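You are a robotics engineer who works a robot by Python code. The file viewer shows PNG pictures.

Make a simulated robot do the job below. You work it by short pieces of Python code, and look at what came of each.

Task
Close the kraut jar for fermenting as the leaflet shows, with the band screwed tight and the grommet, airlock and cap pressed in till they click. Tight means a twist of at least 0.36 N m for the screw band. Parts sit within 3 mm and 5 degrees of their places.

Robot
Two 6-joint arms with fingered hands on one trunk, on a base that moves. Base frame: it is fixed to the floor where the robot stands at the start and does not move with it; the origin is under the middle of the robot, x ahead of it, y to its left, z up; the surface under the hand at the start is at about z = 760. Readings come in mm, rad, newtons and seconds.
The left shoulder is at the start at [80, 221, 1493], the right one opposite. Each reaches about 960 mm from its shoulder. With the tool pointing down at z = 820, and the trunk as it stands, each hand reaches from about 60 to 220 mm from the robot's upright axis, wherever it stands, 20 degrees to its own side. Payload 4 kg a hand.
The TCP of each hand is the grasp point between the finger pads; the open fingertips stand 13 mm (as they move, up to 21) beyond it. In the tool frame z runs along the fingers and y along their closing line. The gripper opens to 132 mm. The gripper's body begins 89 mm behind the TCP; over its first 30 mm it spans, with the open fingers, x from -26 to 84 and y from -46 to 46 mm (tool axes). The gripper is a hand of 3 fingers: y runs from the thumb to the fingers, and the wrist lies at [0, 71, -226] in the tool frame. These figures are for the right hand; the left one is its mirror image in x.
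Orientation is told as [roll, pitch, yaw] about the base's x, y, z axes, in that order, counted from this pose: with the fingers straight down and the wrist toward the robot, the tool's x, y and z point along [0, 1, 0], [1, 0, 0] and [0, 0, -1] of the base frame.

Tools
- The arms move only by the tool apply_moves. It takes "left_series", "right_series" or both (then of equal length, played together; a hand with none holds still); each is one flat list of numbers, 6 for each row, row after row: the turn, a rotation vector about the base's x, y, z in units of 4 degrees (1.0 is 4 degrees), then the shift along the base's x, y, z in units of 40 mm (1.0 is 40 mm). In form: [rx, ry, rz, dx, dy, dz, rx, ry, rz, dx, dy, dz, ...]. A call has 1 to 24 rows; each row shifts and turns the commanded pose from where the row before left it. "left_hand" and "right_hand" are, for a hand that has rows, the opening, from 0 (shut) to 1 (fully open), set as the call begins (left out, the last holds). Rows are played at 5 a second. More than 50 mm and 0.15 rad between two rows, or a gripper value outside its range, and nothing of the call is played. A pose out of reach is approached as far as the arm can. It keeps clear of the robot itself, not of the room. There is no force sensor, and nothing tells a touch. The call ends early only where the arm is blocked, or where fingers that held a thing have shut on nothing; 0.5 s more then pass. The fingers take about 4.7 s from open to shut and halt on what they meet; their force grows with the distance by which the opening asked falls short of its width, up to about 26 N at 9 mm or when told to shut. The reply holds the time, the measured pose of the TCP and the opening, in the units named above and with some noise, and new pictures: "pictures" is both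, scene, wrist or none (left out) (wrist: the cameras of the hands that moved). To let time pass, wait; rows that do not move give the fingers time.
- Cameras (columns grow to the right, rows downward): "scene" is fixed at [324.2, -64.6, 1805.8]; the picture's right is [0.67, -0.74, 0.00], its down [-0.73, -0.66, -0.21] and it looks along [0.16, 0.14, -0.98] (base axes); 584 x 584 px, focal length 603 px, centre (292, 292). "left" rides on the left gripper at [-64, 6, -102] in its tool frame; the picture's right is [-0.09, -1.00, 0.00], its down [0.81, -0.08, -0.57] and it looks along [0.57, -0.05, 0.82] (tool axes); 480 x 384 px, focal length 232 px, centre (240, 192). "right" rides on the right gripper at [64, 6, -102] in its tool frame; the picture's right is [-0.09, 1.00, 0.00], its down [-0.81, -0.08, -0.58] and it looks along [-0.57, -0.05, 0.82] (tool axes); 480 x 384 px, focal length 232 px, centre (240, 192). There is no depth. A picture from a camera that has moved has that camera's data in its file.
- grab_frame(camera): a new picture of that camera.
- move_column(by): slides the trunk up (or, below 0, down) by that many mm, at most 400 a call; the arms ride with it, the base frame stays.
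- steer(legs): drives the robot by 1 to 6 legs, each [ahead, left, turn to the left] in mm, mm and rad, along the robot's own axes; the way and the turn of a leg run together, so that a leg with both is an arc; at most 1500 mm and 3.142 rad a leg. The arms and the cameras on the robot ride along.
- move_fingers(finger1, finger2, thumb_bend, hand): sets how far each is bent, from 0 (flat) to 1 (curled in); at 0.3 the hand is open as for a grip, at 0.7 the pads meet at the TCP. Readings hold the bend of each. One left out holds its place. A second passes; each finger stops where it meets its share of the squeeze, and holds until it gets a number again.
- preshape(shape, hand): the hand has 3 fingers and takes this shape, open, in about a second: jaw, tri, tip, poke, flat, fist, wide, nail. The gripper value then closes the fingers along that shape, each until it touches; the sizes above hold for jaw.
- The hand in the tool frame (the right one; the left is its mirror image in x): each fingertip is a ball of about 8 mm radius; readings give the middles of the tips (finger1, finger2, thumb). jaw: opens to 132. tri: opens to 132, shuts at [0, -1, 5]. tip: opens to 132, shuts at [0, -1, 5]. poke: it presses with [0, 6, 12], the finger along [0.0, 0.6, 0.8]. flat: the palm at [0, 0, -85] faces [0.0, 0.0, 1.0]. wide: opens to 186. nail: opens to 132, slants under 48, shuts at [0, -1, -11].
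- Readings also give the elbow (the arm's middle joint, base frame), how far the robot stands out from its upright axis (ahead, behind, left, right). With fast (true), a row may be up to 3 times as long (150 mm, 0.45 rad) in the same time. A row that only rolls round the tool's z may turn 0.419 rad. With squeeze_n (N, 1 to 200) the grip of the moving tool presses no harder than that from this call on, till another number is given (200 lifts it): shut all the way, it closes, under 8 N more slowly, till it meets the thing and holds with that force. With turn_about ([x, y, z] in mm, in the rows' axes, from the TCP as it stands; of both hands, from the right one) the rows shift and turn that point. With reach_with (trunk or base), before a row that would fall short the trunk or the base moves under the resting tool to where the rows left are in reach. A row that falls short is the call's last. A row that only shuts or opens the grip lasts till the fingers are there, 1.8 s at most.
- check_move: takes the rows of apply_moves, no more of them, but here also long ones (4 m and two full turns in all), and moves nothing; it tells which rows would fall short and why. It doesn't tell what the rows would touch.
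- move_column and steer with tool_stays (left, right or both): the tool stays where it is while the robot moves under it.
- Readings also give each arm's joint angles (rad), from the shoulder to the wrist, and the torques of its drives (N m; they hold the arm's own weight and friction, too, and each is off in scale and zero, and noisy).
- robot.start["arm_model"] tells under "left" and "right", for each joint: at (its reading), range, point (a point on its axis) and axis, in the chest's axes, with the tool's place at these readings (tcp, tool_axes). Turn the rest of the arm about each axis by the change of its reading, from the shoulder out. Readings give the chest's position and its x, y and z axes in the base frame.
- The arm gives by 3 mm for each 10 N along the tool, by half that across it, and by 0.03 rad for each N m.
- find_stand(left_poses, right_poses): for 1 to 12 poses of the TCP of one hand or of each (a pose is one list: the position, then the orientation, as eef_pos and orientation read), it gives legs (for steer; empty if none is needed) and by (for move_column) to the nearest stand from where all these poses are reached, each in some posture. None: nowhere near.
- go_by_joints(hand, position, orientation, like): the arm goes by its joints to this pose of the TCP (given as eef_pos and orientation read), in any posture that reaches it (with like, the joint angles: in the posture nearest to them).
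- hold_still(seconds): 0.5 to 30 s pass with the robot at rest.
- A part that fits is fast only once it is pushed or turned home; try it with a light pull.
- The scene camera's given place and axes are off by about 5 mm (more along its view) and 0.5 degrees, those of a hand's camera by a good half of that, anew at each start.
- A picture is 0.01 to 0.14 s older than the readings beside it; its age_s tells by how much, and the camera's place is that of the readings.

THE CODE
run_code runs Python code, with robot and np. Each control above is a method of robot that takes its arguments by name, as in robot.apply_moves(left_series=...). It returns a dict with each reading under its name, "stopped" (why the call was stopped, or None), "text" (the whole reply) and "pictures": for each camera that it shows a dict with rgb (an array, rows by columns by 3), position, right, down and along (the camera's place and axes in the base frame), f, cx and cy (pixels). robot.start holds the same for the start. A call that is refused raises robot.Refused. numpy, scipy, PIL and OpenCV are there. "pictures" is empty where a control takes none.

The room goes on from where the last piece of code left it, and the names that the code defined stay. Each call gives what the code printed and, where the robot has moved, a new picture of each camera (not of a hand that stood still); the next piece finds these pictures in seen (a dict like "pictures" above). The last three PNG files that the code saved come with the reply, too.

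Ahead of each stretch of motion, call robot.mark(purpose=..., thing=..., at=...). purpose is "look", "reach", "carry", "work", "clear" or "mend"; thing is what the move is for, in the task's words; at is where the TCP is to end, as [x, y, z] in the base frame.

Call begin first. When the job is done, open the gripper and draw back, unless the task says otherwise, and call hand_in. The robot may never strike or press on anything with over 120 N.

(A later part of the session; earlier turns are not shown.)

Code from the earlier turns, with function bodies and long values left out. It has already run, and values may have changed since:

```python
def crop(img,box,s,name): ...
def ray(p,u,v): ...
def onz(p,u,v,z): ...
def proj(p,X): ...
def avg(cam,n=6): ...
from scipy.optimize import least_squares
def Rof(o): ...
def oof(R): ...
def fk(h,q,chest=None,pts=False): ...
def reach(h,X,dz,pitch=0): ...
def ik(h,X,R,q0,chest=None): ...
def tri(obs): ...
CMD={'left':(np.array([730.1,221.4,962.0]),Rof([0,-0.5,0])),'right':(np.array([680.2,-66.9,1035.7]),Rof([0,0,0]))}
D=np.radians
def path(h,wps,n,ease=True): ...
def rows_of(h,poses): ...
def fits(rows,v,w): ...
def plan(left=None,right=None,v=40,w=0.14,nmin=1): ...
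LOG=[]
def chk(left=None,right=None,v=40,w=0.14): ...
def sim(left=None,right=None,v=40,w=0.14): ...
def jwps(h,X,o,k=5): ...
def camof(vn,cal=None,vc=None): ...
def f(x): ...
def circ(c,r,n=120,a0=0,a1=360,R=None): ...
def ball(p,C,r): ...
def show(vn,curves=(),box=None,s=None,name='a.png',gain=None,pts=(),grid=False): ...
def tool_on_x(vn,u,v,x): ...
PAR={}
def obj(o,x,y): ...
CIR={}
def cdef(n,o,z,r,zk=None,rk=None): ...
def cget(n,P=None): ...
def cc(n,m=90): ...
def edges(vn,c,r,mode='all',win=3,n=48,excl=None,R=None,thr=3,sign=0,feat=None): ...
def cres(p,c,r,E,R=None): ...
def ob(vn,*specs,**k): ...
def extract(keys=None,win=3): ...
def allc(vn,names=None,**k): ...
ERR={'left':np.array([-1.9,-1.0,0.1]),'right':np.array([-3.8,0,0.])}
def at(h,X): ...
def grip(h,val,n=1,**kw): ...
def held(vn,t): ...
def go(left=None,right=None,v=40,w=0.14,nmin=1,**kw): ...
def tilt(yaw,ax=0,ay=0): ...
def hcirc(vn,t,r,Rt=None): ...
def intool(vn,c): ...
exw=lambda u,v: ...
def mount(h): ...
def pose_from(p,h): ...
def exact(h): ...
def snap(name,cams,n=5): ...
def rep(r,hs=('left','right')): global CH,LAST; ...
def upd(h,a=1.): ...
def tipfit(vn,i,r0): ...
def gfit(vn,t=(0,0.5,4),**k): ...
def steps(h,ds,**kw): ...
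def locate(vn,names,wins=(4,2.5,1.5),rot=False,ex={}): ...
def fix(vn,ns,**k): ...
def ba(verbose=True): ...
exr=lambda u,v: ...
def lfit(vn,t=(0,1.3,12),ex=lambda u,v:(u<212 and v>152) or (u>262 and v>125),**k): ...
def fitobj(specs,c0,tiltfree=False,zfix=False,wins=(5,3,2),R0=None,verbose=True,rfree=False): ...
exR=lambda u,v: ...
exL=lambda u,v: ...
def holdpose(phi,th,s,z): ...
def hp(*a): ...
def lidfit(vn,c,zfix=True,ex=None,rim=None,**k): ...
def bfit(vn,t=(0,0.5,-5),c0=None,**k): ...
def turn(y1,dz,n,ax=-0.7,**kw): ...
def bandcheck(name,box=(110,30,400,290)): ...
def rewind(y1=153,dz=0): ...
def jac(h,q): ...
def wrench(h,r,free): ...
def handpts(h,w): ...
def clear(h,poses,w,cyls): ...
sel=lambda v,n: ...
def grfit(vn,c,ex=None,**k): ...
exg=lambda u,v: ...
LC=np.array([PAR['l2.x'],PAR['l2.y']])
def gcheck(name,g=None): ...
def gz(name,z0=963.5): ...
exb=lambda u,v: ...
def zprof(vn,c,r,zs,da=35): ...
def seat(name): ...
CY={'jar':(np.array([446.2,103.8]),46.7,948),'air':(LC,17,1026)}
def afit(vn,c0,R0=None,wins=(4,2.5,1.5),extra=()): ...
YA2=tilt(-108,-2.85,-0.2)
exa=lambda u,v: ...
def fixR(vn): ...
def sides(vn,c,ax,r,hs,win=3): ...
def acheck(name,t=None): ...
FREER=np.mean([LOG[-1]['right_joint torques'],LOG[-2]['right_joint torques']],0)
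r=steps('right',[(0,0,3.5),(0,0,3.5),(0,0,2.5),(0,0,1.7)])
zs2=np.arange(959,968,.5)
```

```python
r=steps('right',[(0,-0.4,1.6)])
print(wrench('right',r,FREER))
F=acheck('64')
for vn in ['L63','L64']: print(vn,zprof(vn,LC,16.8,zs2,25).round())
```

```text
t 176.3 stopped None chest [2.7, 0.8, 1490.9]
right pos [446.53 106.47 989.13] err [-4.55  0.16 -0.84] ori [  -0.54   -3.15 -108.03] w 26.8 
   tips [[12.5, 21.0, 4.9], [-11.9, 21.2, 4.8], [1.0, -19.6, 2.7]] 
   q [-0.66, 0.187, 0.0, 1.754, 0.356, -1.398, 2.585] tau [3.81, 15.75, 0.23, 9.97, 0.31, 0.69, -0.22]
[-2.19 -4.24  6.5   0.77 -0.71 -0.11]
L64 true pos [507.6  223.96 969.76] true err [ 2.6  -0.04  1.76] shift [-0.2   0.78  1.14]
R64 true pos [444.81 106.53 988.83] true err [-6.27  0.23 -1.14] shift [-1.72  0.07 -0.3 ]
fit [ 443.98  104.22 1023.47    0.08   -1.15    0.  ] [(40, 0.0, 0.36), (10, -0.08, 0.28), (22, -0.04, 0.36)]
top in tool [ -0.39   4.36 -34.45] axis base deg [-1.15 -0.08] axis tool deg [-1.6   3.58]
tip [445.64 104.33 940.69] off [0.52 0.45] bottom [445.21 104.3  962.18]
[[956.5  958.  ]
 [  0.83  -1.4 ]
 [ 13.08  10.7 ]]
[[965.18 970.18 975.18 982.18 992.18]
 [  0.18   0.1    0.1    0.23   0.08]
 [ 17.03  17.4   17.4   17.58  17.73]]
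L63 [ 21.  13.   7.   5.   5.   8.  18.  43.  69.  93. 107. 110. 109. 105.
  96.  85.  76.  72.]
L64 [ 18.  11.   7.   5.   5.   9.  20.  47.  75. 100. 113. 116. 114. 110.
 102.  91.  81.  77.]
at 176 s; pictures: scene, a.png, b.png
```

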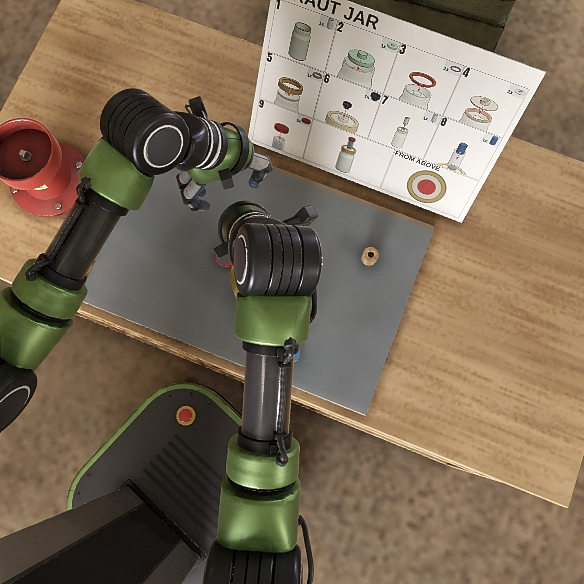

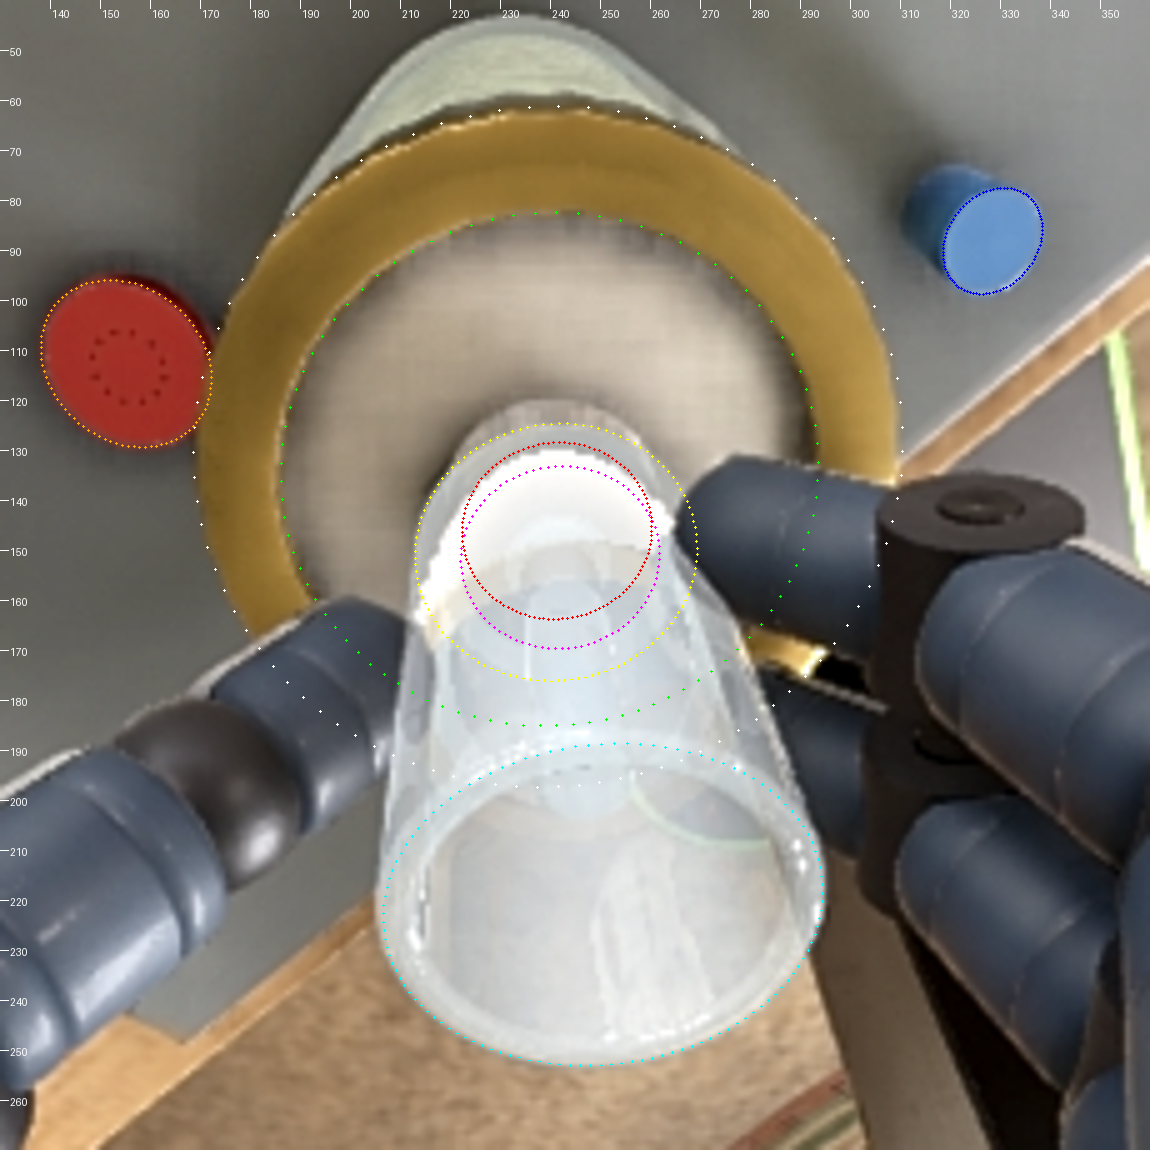

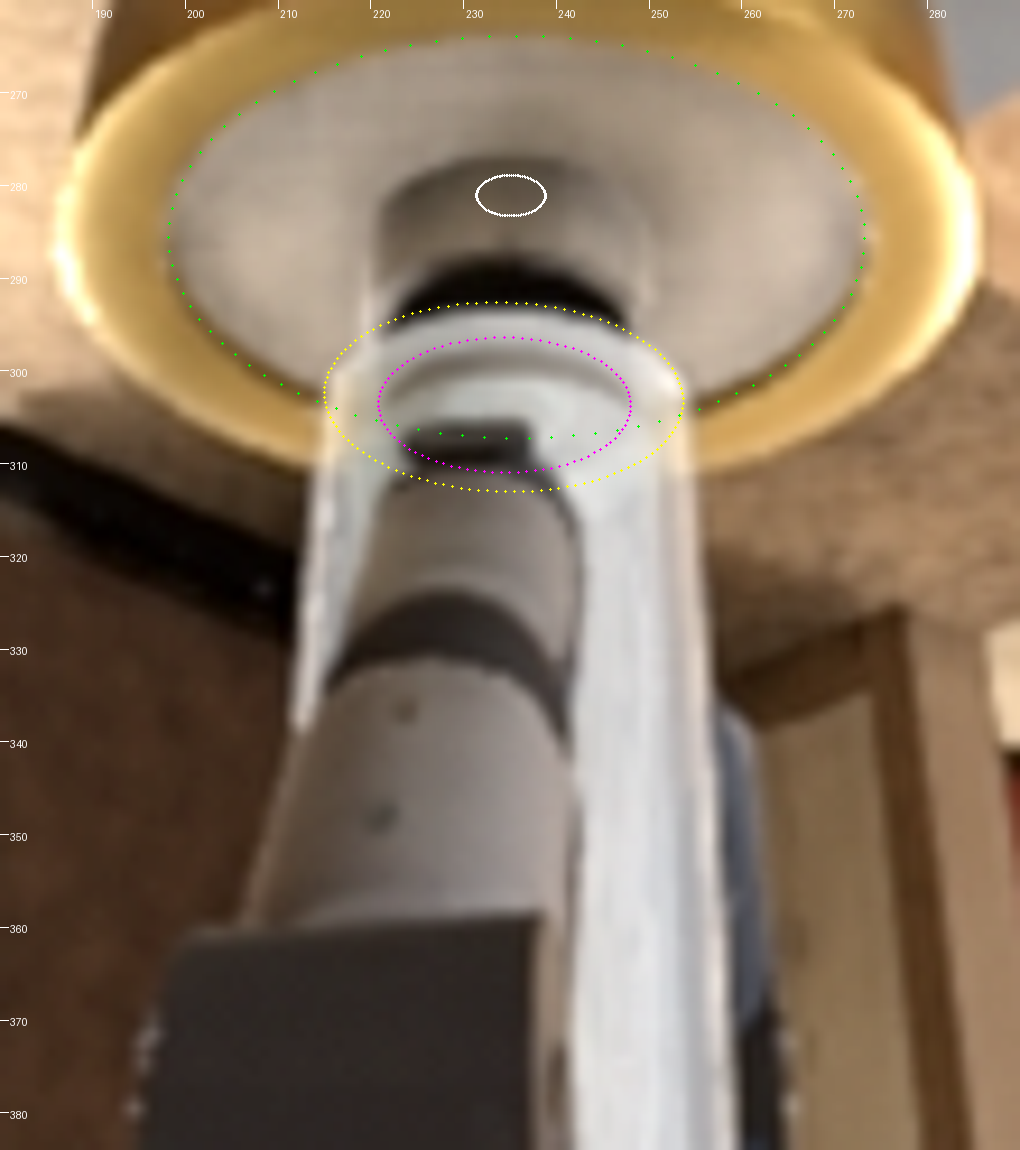

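```python
PAR['a2T.z']=1024.1; PAR['a2.x']=445.3; PAR['a2.y']=104.0
CIR['a2T']=('a2.x','a2.y','a2T.z','airT.r')
FC=np.array([PAR['flo.x'],PAR['flo.y']]); CC=np.array([PAR['cap.x'],PAR['cap.y']])
YF=tilt(-148,-2.6); RF=Rof(D(np.array(YF)))
XF=np.r_[FC,799.3]-RF@[0,1.2,4.5]; print(XF)
YC=tilt(150,-1.6); RC=Rof(D(np.array(YC)))
XC=np.r_[CC,778]-RC@[0,1.2,4.5]; print(XC)
ERR['right']=np.array([-4,-1,1.4]); ERR['left']=np.array([1.5,0,1.3])
X0=CMD['right'][0]
PR=[(X0+[0,-1,52],YA2),(X0+[-14,-35,64],tilt(-120,-2.6)),((407,0,1000),tilt(-140,-2.6)),(at('right',XF+[-2,-5,110]),YF),(at('right',XF+[0,0,22]),YF)]
PL=[(at('left',XC+[8,6,90]),YC),(at('left',XC+[0,0,22]),YC)]
chk(PL,PR,v=34); sim(PL,PR,v=34)
PS,RW=plan(PL,PR,34)
print(clear('right',PS['right'],46,CY)); print(clear('left',PS['left'],58,CY))
```

```text
[406.25   3.41 803.74]
[460.28 208.33 782.46]
15 right hand would fall short: row 9, 10, 11 (row 9: joint 6 at its end (1 is at the shoulder); short by 17.0 mm and 0.052 rad; no clear posture reaches the last pose from here; it does with the base 100.0 mm ahead and 0.0 to the left; it does with the tool turned by [0.14, -0.227, 0.0] rad about the base axes; with reach_with the robot looks for a place from which the rows are in reach)
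left fingertips at the last pose, as now bent (base frame): [[431.0, 239.0, 801.0], [418.0, 218.0, 801.0], [494.0, 189.0, 800.0]]
right fingertips at the last pose, as now bent (base frame): [[394.0, -19.0, 822.0], [381.0, 1.0, 822.0], [422.0, 13.0, 822.0]]
left [502.08 223.45 962.89] [  0.    -0.14 150.  ] [ 0.1  -0.03  0.    1.93  0.39 -1.32  2.54] 0.0
left [496.75 222.42 953.18] [  0.   -0.4 150. ] [ 0.09 -0.05  0.    1.92  0.39 -1.3   2.53] 0.0
left [490.85 221.22 941.63] [  0.    -0.68 150.  ] [ 0.09 -0.07  0.    1.91  0.39 -1.27  2.52] 0.0
left [485.4  220.03 929.96] [  0.    -0.94 150.  ] [ 0.09 -0.08  0.    1.89  0.39 -1.25  2.51] 0.0
left [480.44 218.85 918.18] [  0.    -1.16 150.  ] [ 0.08 -0.1   0.    1.87  0.39 -1.22  2.5 ] 0.0
left [476.03 217.68 906.28] [  0.    -1.35 150.  ] [ 0.08 -0.11  0.    1.85  0.39 -1.19  2.49] 0.0
left [472.22 216.52 894.29] [  0.    -1.49 150.  ] [ 0.08 -0.12  0.    1.83  0.39 -1.16  2.48] 0.0
left [469.05 215.37 882.19] [  0.    -1.57 150.  ] [ 0.07 -0.13  0.    1.8   0.4  -1.12  2.47] 0.0
left [466.58 214.22 870.01] [  0.   -1.6 150. ] [ 0.07 -0.13  0.    1.77  0.4  -1.09  2.46] 0.0
left [464.46 213.08 857.7 ] [  0.   -1.6 150. ] [ 0.07 -0.14  0.    1.74  0.41 -1.06  2.45] 0.0
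left [462.51 211.96 845.23] [  0.   -1.6 150. ] [ 0.06 -0.14  0.    1.7   0.42 -1.02  2.43] 0.0
left [460.86 210.85 832.62] [  0.   -1.6 150. ] [ 0.06 -0.14  0.    1.67  0.42 -0.99  2.42] 0.0
left [459.61 209.75 819.88] [  0.   -1.6 150. ] [ 0.06 -0.14  0.    1.63  0.43 -0.95  2.4 ] 0.0
left [458.95 208.82 808.97] [  0.   -1.6 150. ] [ 0.06 -0.13  0.    1.59  0.44 -0.92  2.39] 0.0
left [458.78 208.33 803.16] [  0.   -1.6 150. ] [ 0.05 -0.13  0.    1.57  0.45 -0.9   2.38] 0.0
right [ 451.08  106.23 1007.88] [  -0.2    -2.85 -108.  ] [-0.65  0.21  0.    1.78  0.36 -1.44  2.59] 0.0
right [ 451.08  105.72 1034.83] [  -0.2    -2.85 -108.  ] [-0.65  0.23  0.    1.83  0.35 -1.51  2.62] 0.0
right [ 449.61  101.4  1046.81] [  -0.17   -2.81 -109.32] [-0.65  0.23  0.    1.87  0.34 -1.54  2.65] 0.0
right [ 442.48   84.22 1052.66] [  -0.04   -2.66 -115.57] [-0.64  0.19  0.    1.94  0.29 -1.54  2.74] 0.0
right [ 434.64   65.48 1053.37] [   0.     -2.6  -121.72] [-0.63  0.14  0.    2.01  0.23 -1.54  2.82] 0.0
right [ 424.72   41.98 1044.6 ] [   0.     -2.6  -127.55] [-0.61  0.07  0.    2.07  0.18 -1.51  2.89] 0.0
right [ 414.47   17.83 1028.39] [   0.     -2.6  -133.33] [-0.59 -0.01  0.    2.11  0.14 -1.46  2.95] 0.0
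right [ 407.8     2.01 1008.63] [  -0.    -2.6 -138.3] [-0.57 -0.07  0.    2.11  0.1  -1.4   3.  ] 0.4
right [407.08  -0.2  986.71] [   0.     -2.6  -142.11] [-0.55 -0.1   0.    2.07  0.1  -1.32  3.  ] 10.3
right [407.49  -0.45 956.42] [   0.     -2.6  -145.64] [-0.54 -0.12  0.    2.    0.12 -1.23  3.  ] 19.2
right [408.06  -0.58 923.42] [  -0.     -2.6  -147.81] [-0.52 -0.14  0.    1.92  0.13 -1.12  3.  ] 23.7
right [408.61  -0.27 893.1 ] [   0.    -2.6 -148. ] [-0.52 -0.14  0.    1.83  0.13 -1.04  3.  ] 22.6
right [409.27   1.27 863.19] [   0.    -2.6 -148. ] [-0.53 -0.13  0.    1.74  0.13 -0.95  3.  ] 21.5
right [409.9    3.24 837.79] [   0.    -2.6 -148. ] [-0.53 -0.12  0.    1.65  0.14 -0.88  3.  ] 20.7
right [410.25   4.41 824.34] [   0.    -2.6 -148. ] [-0.54 -0.11  0.    1.6   0.14 -0.84  3.  ] 20.3
{'jar': [43, 70, 82, 88, 88, 80, 66, 55, 41, 31, 25, 19, 17, 14, 12], 'air': [1, 2, 9, 10, 10, 13, 34, 47, 45, 47, 49, 47, 45, 43, 42]}
{'jar': [72, 70, 68, 64, 60, 56, 52, 43, 34, 27, 21, 18, 16, 15, 15], 'air': [86, 79, 72, 66, 61, 58, 56, 54, 52, 50, 49, 47, 46, 45, 45]}
at 176 s; pictures: scene
```

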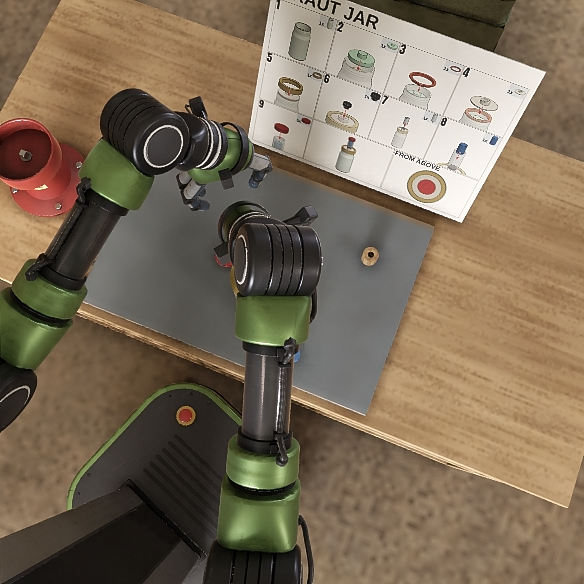

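```python
H=handpts('right',36)
for yaw in (-65,-70,-75,-80,-85,-90,-130,-137):
    R=Rof(D(np.array(tilt(yaw,-2.6)))); X=np.r_[FC,799.3]-R@[0,1.2,4.5]
    Q=X+H[:,:3]@R.T; dr=np.linalg.norm(Q[:,:2]-CY['jar'][0],axis=1)-46.7-H[:,3]
    print(yaw,'fingers',dr[:-4].min().round(1),'body',dr[-4:].round(1))
Hs=handpts('right',27)
show('S58',[ball_ for ball_ in [circ(held('R58',h[:3]),h[3]) for h in Hs[[-1,-4,28,5]]]],box=(190,170,350,330),grid=True)
Hs=handpts('left',62)
show('S58',[ball_ for ball_ in [circ(held('L58',h[:3]),h[3]) for h in Hs[[-1,-4,28,24,26]]]],box=(140,70,300,230),grid=True,name='b.png')
Hs=handpts('right',56)
show('S54',[ball_ for ball_ in [circ(held('R54',h[:3]),h[3]) for h in Hs[[-1,-4,28,5]]]],box=(330,140,490,300),grid=True,name='c.png')
```

```text
-65 fingers 25.1 body [15.9 22.5 44.   3.4]
-70 fingers 21.0 body [15.5 23.1 46.5 10. ]
-75 fingers 17.2 body [15.1 23.7 48.8 16.5]
-80 fingers 13.5 body [14.7 24.2 50.8 23. ]
-85 fingers 10.2 body [14.4 24.7 52.5 29.4]
-90 fingers 7.3 body [14.2 25.  53.9 35.7]
-130 fingers 5.2 body [14.  25.3 54.9 79.3]
-137 fingers 8.9 body [14.3 24.8 53.1 85.4]
at 176 s; pictures: a.png, b.png, c.png
```

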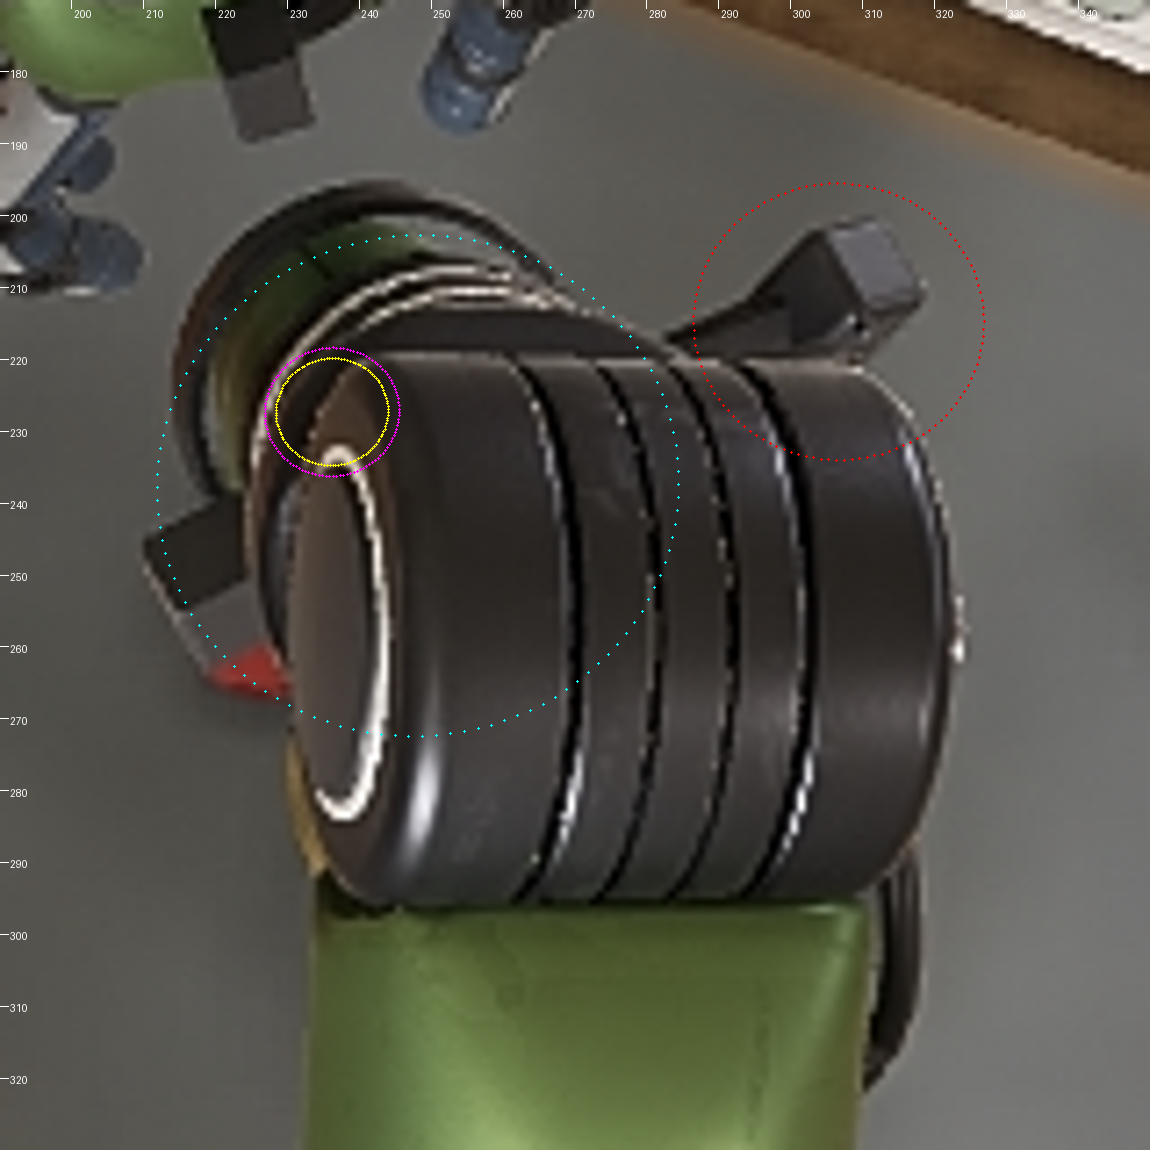

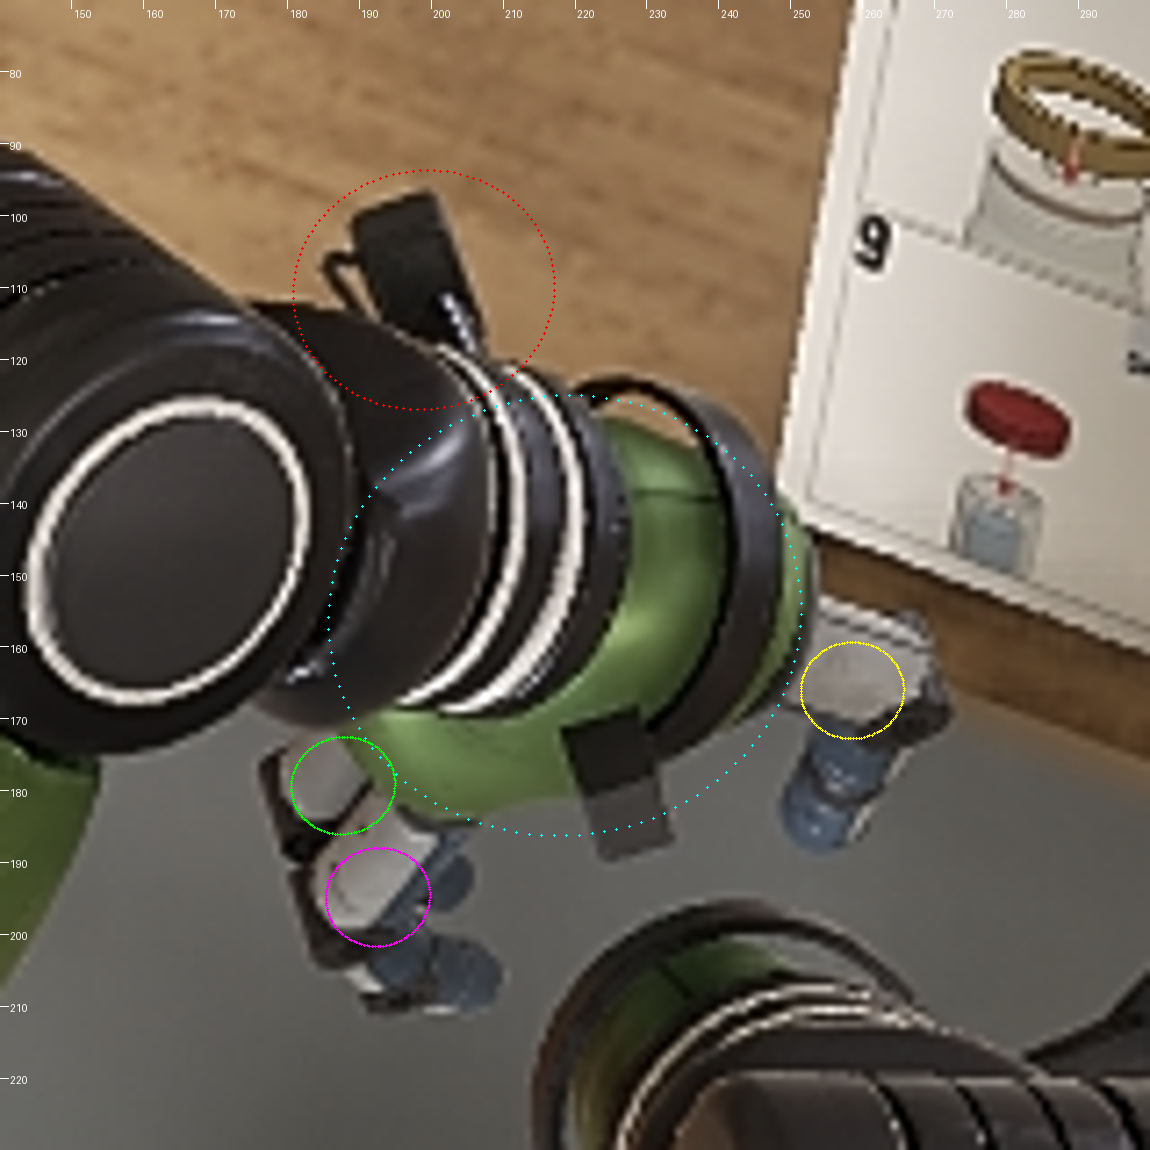

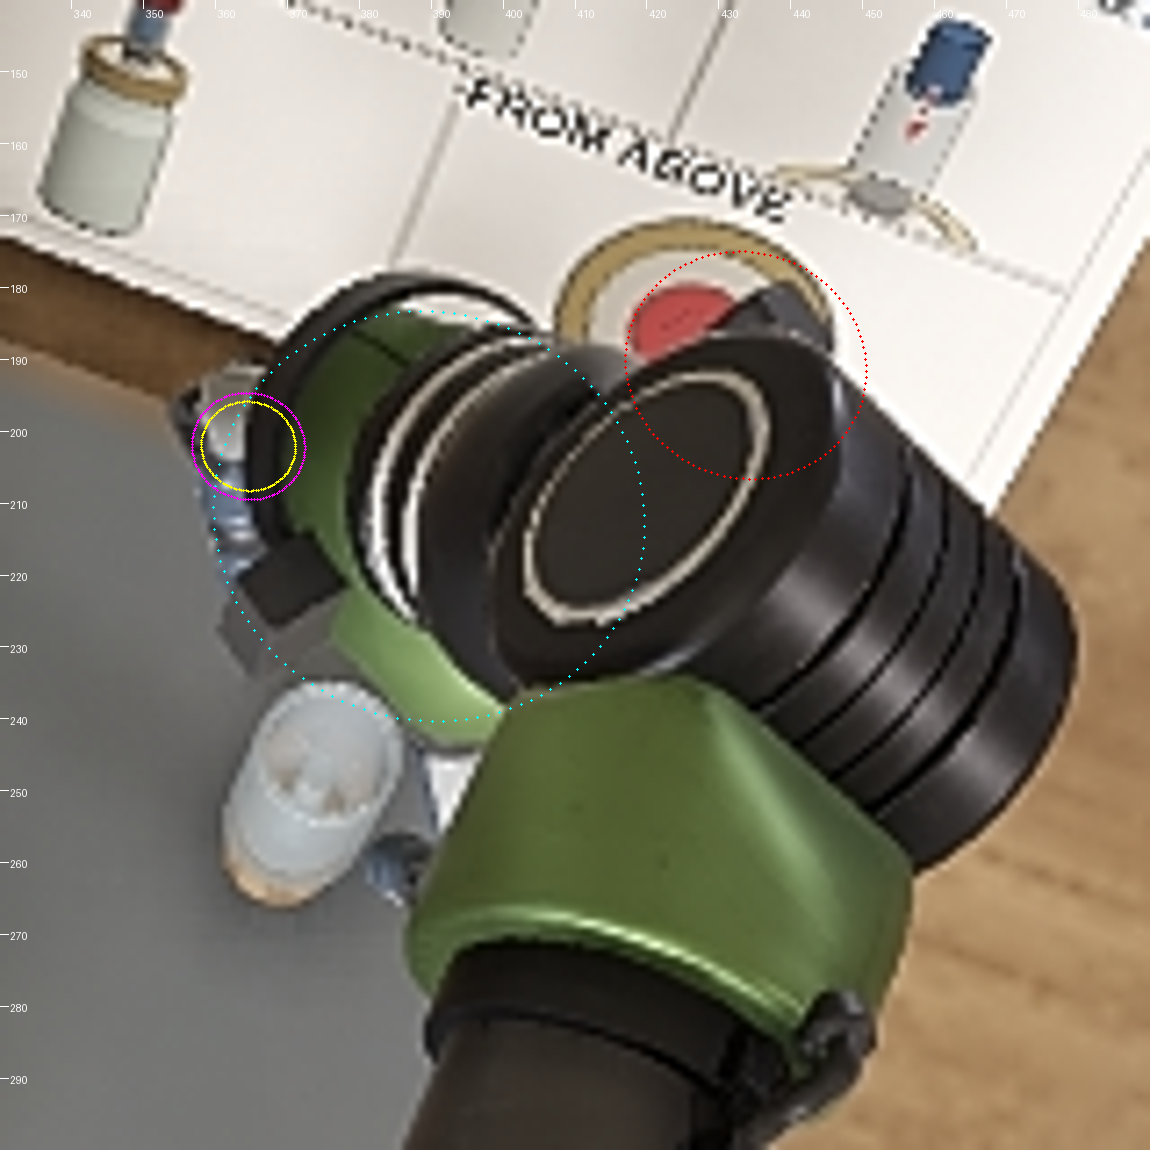

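```python
def tooltri(obs):
    def f(t):
        return np.concatenate([proj(camof(sv),held(hv,t*([1,1,1] if hv[0]=='R' else np.array([-1,1,1]))))-np.array(uv) for sv,hv,uv in obs])
    s=least_squares(f,np.array([-40,0,-120.])); return s.x,s.fun
print(tooltri([('S58','L58',(221,180)),('S58','R58',(216,255)),('S54','R54',(368,228))]))
print(tooltri([('S58','L58',(231,177.5)),('S58','R58',(210,245)),('S54','R54',(363,221))]))
print(tooltri([('S58','L58',(224,190)),('S58','R58',(220,265)),('S54','R54',(366,234))]))
for cy,rr,zz in [(-8,36,-135),(-10,36,-145)]:
    pass
def ring(vn,c,r):
    a=np.linspace(0,2*np.pi,90); return np.array([held(vn,np.array(c)+[r*np.cos(t),r*np.sin(t),0]) for t in a])
show('S58',[ring('L58',(0,-8,-130),36),ring('R58',(0,-8,-130),36),ring('L58',(0,-58,-45),13),ring('L58',(12,56,-45),13)],box=(160,100,340,280),grid=True)
show('L54',[ring('R54',(0,-58,-45),13)],box=(380,170,480,270),grid=True,name='b.png',gain=.8)
```

```text
(array([ -43.27,    7.44, -140.41]), array([-0.01,  1.15, -0.21, -0.13,  0.99, -0.88]))
(array([ -43.79,   -5.26, -141.27]), array([-0.09,  0.73, -0.07,  0.51,  0.45, -1.33]))
(array([ -43.04,    7.58, -107.61]), array([-0.23,  0.86, -0.03, -1.31,  0.48,  0.67]))
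at 176 s; pictures: a.png, b.png
```

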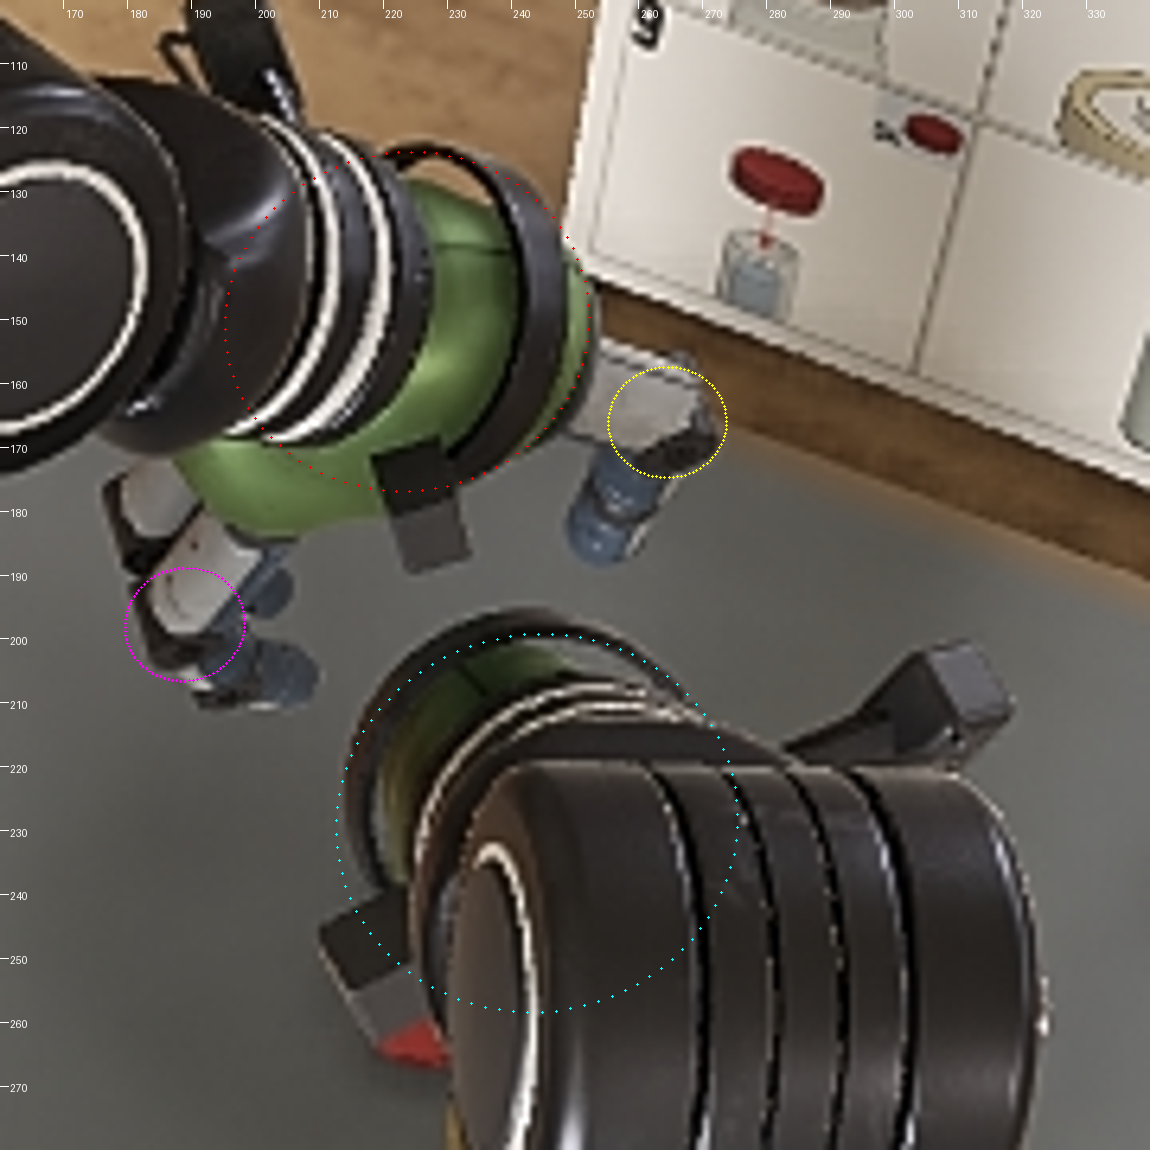

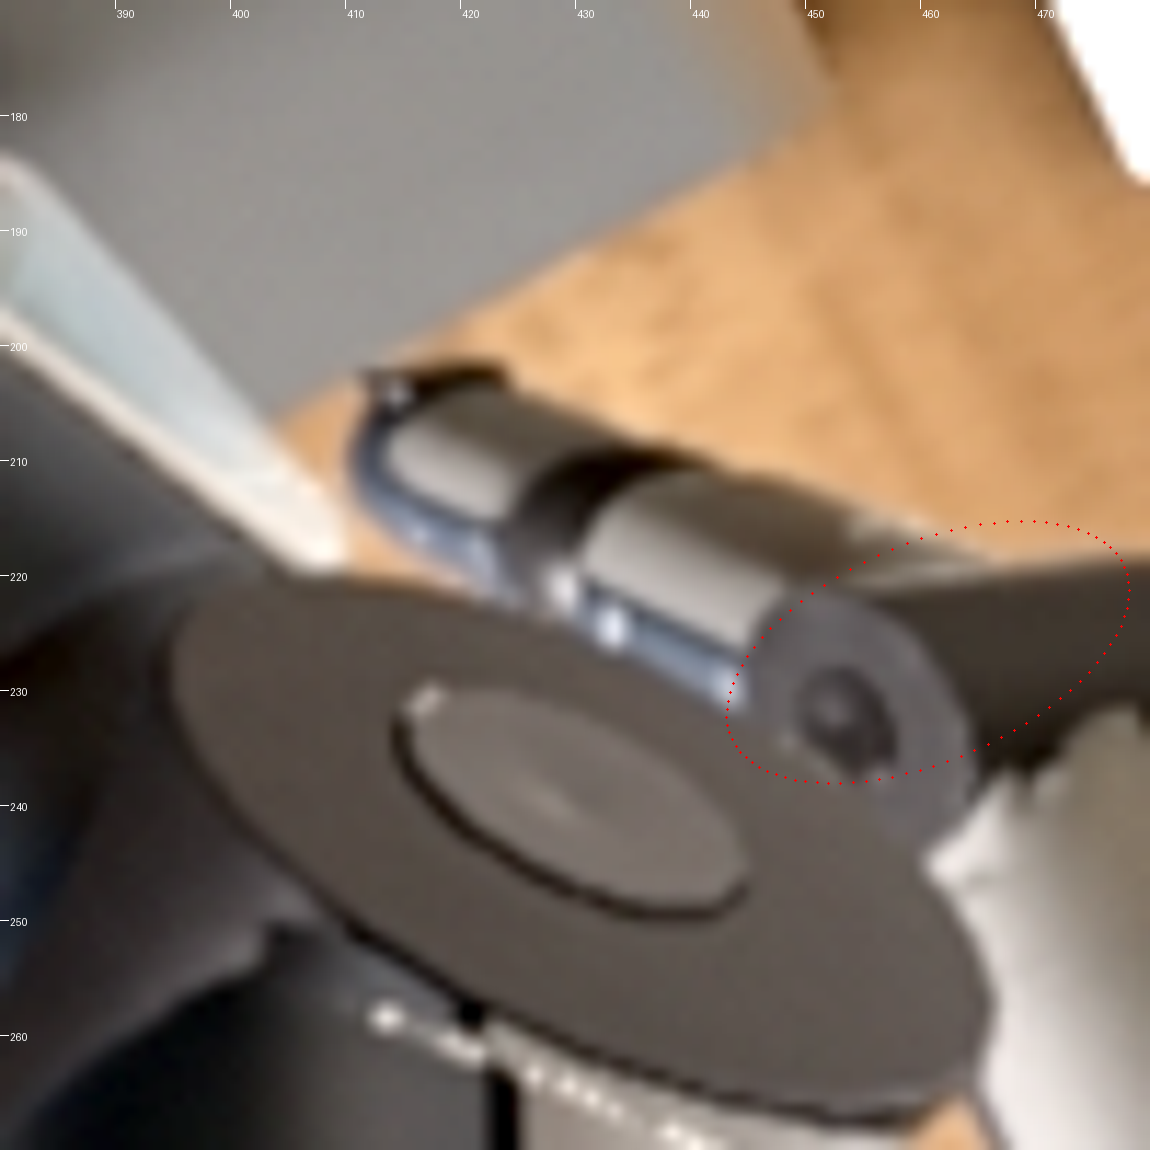

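```python
def handpts(h,w):
    s=1 if h=='right' else -1; y=w/2+8; P=[]; yk=45+.33*y
    for t in np.linspace(0,1,5):
        for x,sg in ((12,1),(-12,1),(0,-1)):
            P.append((x,sg*(y+(yk-y)*t),5-48*t,9+5*t)); P.append((x,sg*(yk+(32-yk)*t),-43-48*t,14))
    P+=[(0,-12,-130,36),(0,15,-110,32),(0,20,-160,48),(0,71,-226,65),(75*s,6,-112,16),(55*s,6,-115,12),(-38*s,1,-112,9),(-38*s,1,-136,9)]
    return np.array(P)
YF=tilt(-68,-2.6); RF=Rof(D(np.array(YF)))
XF=np.r_[FC,799.3]-RF@[0,1.2,4.5]; print(XF)
def mk():
    X0=CMD['right'][0]
    PR=[(X0+[0,-1,52],YA2),(X0+[-14,-35,64],tilt(-98,-2.6)),((406,-4,1000),tilt(-78,-2.6)),(at('right',XF+[-4,-9,110]),YF),(at('right',XF+[0,0,22]),YF)]
    PL=[(at('left',XC+[8,8,90]),YC),(at('left',XC+[0,0,22]),YC)]
    return PL,PR
PL,PR=mk()
PS,RW=plan(PL,PR,34)
cr,cl=clear('right',PS['right'],48,CY),clear('left',PS['left'],56,CY); print(cr,cl)
c=robot.check_move(left_series=RW['left'],right_series=RW['right'])['text']; print(c)
assert c.startswith('every row') and min(cr['jar'])>=10 and min(cl['jar'])>=10
robot.mark(purpose='clear',thing='airlock',at=[445,105,1042])
r=steps('right',[(0,-.6,-1.2)],right_hand=0.36)
PL,PR=mk()
robot.mark(purpose='reach',thing='float (right hand) and cap (left hand)',at=[float(v) for v in XF])
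r=go(PL,PR,v=34,left_hand=0.42)
snap('65',['scene','left','right'])
fix('R65',['floT']); fix('L65',['capT'])
show('R65',[cc('floT'),circ([*FC,770.8],11.4),circ([446.2,103.8,773],46.7)],gain=.9,grid=True)
show('L65',[cc('capT'),cc('capB'),circ([446.2,103.8,773],46.7)],gain=.9,grid=True,name='b.png')
```

```text
[404.54   3.97 803.74]
{'jar': [43, 70, 83, 89, 88, 77, 65, 56, 43, 33, 24, 22, 19, 15, 11], 'air': [2, 4, 10, 11, 10, 20, 36, 43, 44, 49, 51, 49, 45, 42, 40]} {'jar': [73, 71, 69, 65, 61, 57, 52, 47, 37, 28, 21, 18, 17, 15, 14], 'air': [82, 75, 68, 62, 59, 56, 55, 53, 52, 50, 49, 47, 46, 44, 44]}
every row is in reach
left fingertips at the last pose, as now bent (base frame): [[431.0, 238.0, 801.0], [419.0, 218.0, 801.0], [494.0, 188.0, 800.0]]
right fingertips at the last pose, as now bent (base frame): [[423.0, -12.0, 821.0], [401.0, -21.0, 822.0], [396.0, 21.0, 822.0]]
t 177.1 stopped None chest [2.2, 0.8, 1491.1]
right pos [446.23 104.58 991.24] err [-4.85 -1.13  2.47] ori [  -0.45   -2.88 -108.03] w 34.2 
   tips [[12.1, 24.0, 5.5], [-12.6, 24.4, 5.8], [-0.2, -24.4, 2.8]] 
   q [-0.656, 0.185, 0.0, 1.759, 0.358, -1.401, 2.581] tau [3.23, 12.18, 0.24, 7.93, 0.42, 0.3, -0.14]
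t 180.9 stopped None chest [2.0, 1.3, 1492.0]
left pos [458.86 207.98 805.09] err [ 0.07 -0.35  1.93] ori [ -0.17  -1.48 150.03] w 55.3 
   tips [[-11.3, 35.6, 5.0], [12.1, 36.0, 4.9], [-0.4, -36.7, 4.6]] 
   q [0.059, -0.134, 0.0, 1.574, 0.449, -0.899, 2.375] tau [1.71, 0.99, -0.77, 5.15, 0.08, -0.09, 0.09]
right pos [403.83   3.74 825.07] err [-4.7  -1.23  0.72] ori [ -0.29  -2.64 -67.95] w 47.0 
   tips [[11.4, 30.3, 5.1], [-12.2, 32.2, 5.4], [0.0, -33.3, 4.0]] 
   q [-0.454, 0.023, 0.0, 1.473, 0.654, -1.473, 1.581] tau [2.89, 9.37, -0.21, 6.97, 0.56, -0.18, 0.02]
R65 true pos [402.6    3.71 824.72] true err [-5.94 -1.27  0.38] shift [-1.23 -0.04 -0.35]
L65 true pos [459.29 208.6  805.5 ] true err [0.51 0.27 2.34] shift [0.44 0.62 0.41]
at 181 s; pictures: scene, right, left, a.png, b.png
```

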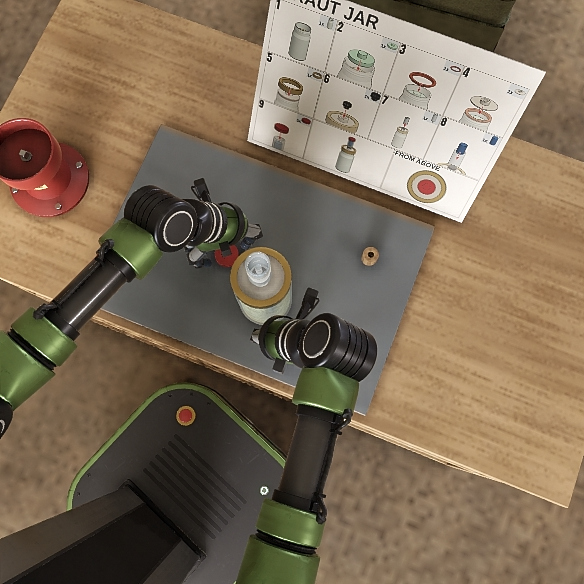

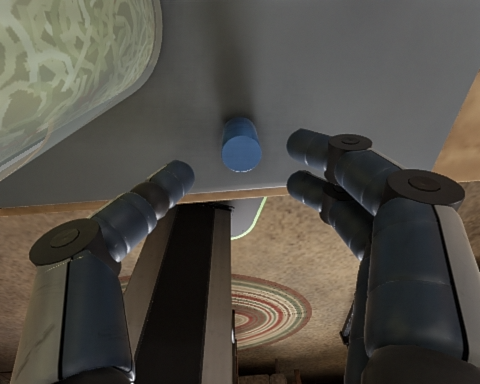

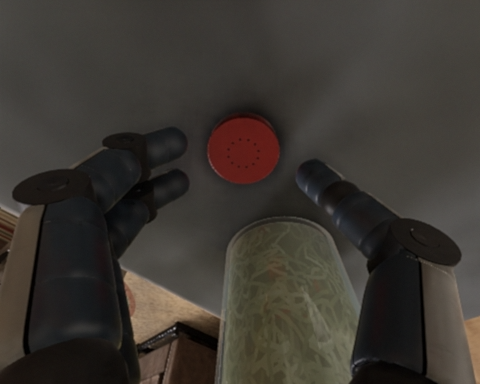

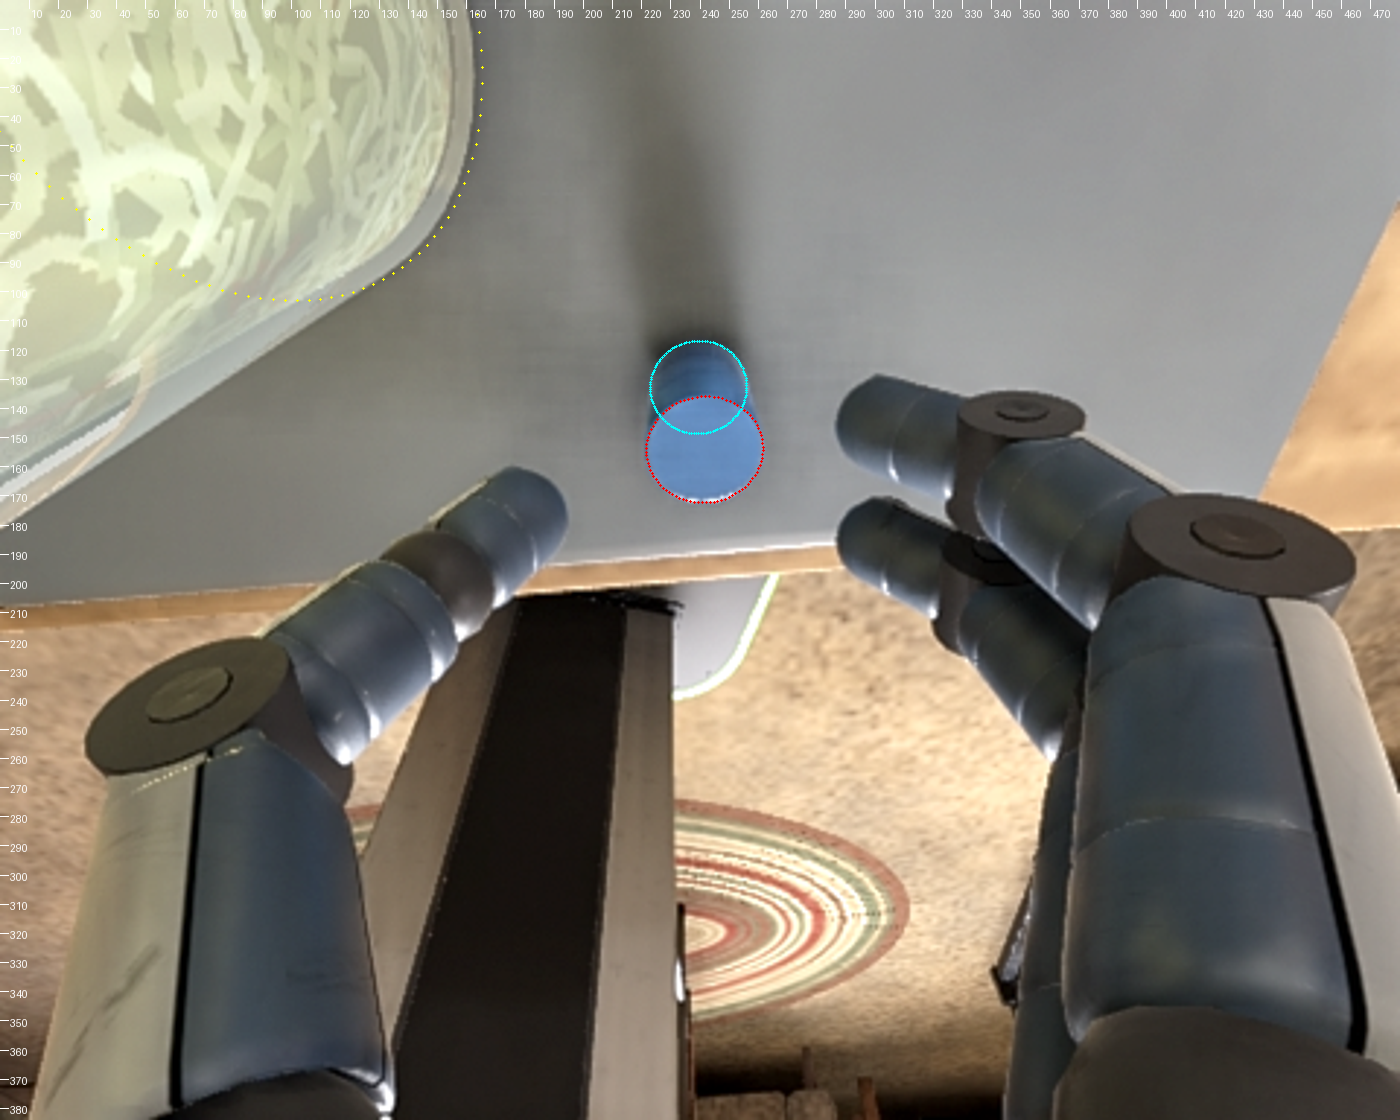

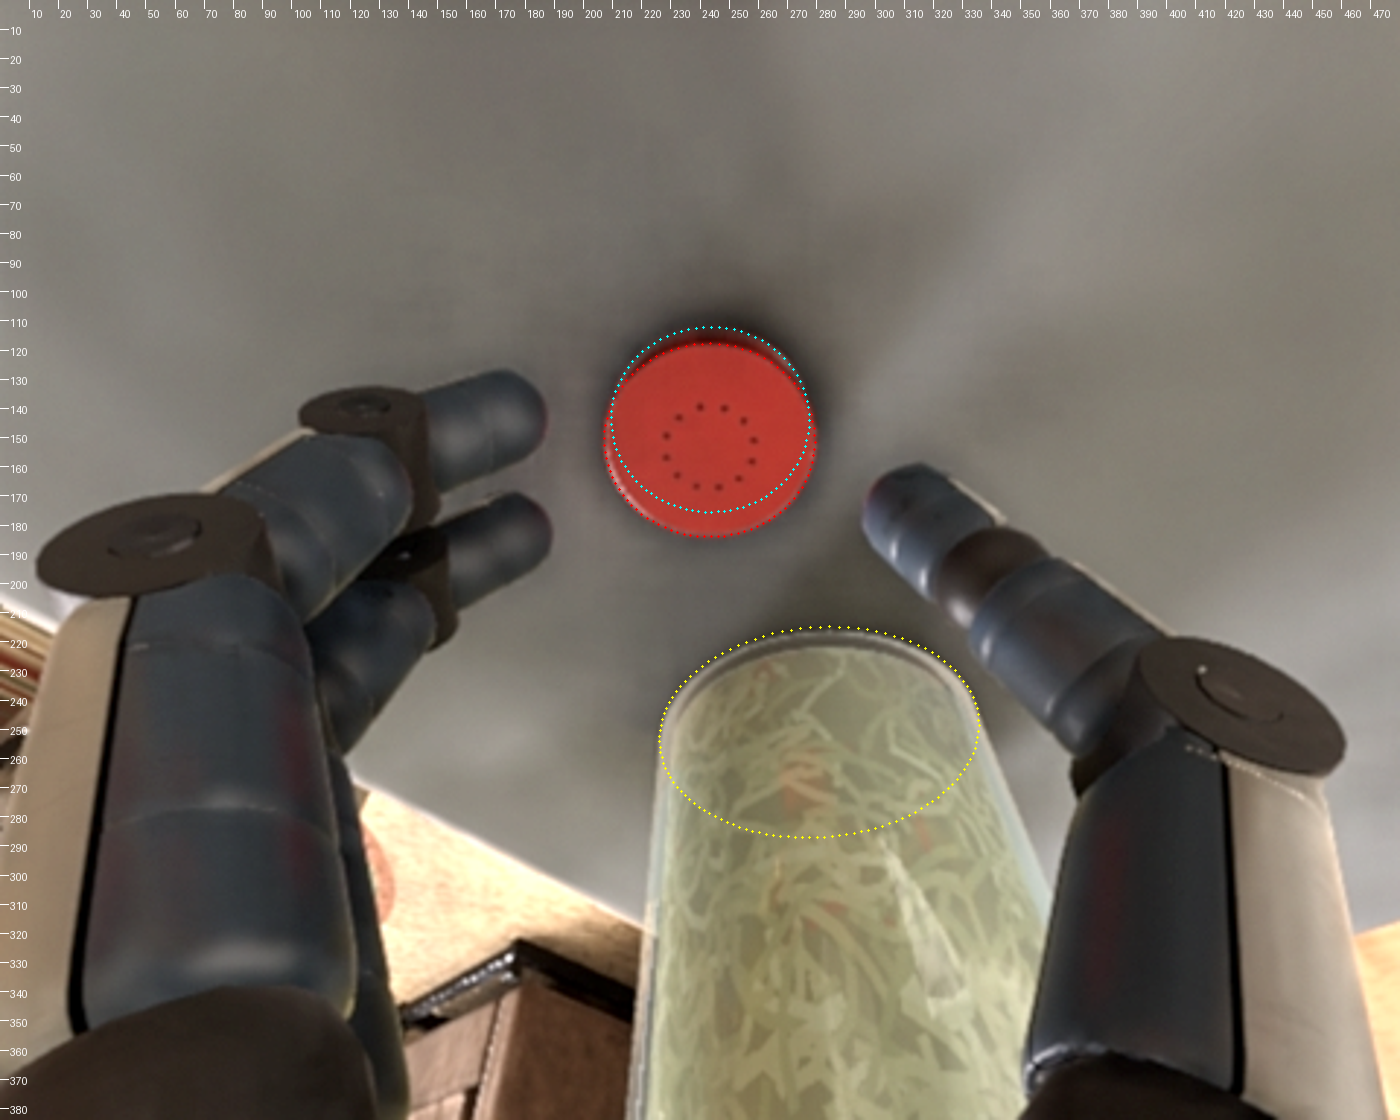

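```python
ERR['right']=np.array([-5.6,-1.2,0.5]); ERR['left']=np.array([0.5,0.3,2.2])
r=go([(at('left',XC-[0,0,1.3]),YC)],[(at('right',XF),YF)],v=8,nmin=4,left_hand=0.37,right_hand=0.22)
snap('66',['left','right'])
fix('R66',['floT']); fix('L66',['capT'])
print(intool('R66',np.r_[FC,799.3]),intool('L66',np.r_[CC,778]))
show('R66',[cc('floT'),circ([*FC,770.8],11.4)],box=(160,100,320,240),gain=.9,grid=True)
show('L66',[cc('capT'),cc('capB')],box=(160,100,330,240),gain=.9,grid=True,name='b.png')
```

```text
t 182.3 stopped None chest [1.1, 1.0, 1492.3]
left pos [462.39 206.93 783.3 ] err [ 2.6  -1.09  4.33] ori [ -0.29  -0.85 150.18] w 48.3 
   tips [[-11.9, 33.3, 4.6], [12.1, 33.5, 5.2], [0.3, -32.0, 4.2]] 
   q [0.054, -0.113, 0.0, 1.484, 0.48, -0.829, 2.335] tau [0.69, -2.82, -0.71, 3.3, 0.1, -0.46, 0.11]
right pos [404.68   2.65 804.24] err [-5.45 -2.53  1.  ] ori [ -0.45  -2.65 -67.69] w 29.6 
   tips [[12.1, 22.6, 5.1], [-12.2, 22.4, 4.9], [-0.1, -23.3, 3.0]] 
   q [-0.449, 0.04, 0.0, 1.389, 0.66, -1.426, 1.538] tau [2.75, 9.31, 0.35, 7.67, 0.65, -0.08, 0.06]
R66 true pos [403.83   3.6  804.21] true err [-6.31 -1.57  0.97] shift [-0.86  0.95 -0.03]
L66 true pos [462.6  206.74 783.9 ] true err [ 2.81 -1.29  4.94] shift [ 0.21 -0.19  0.6 ]
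[0.83 1.1  4.96] [-0.2   4.03  5.96]
at 182 s; pictures: scene, right, left, a.png, b.png
```

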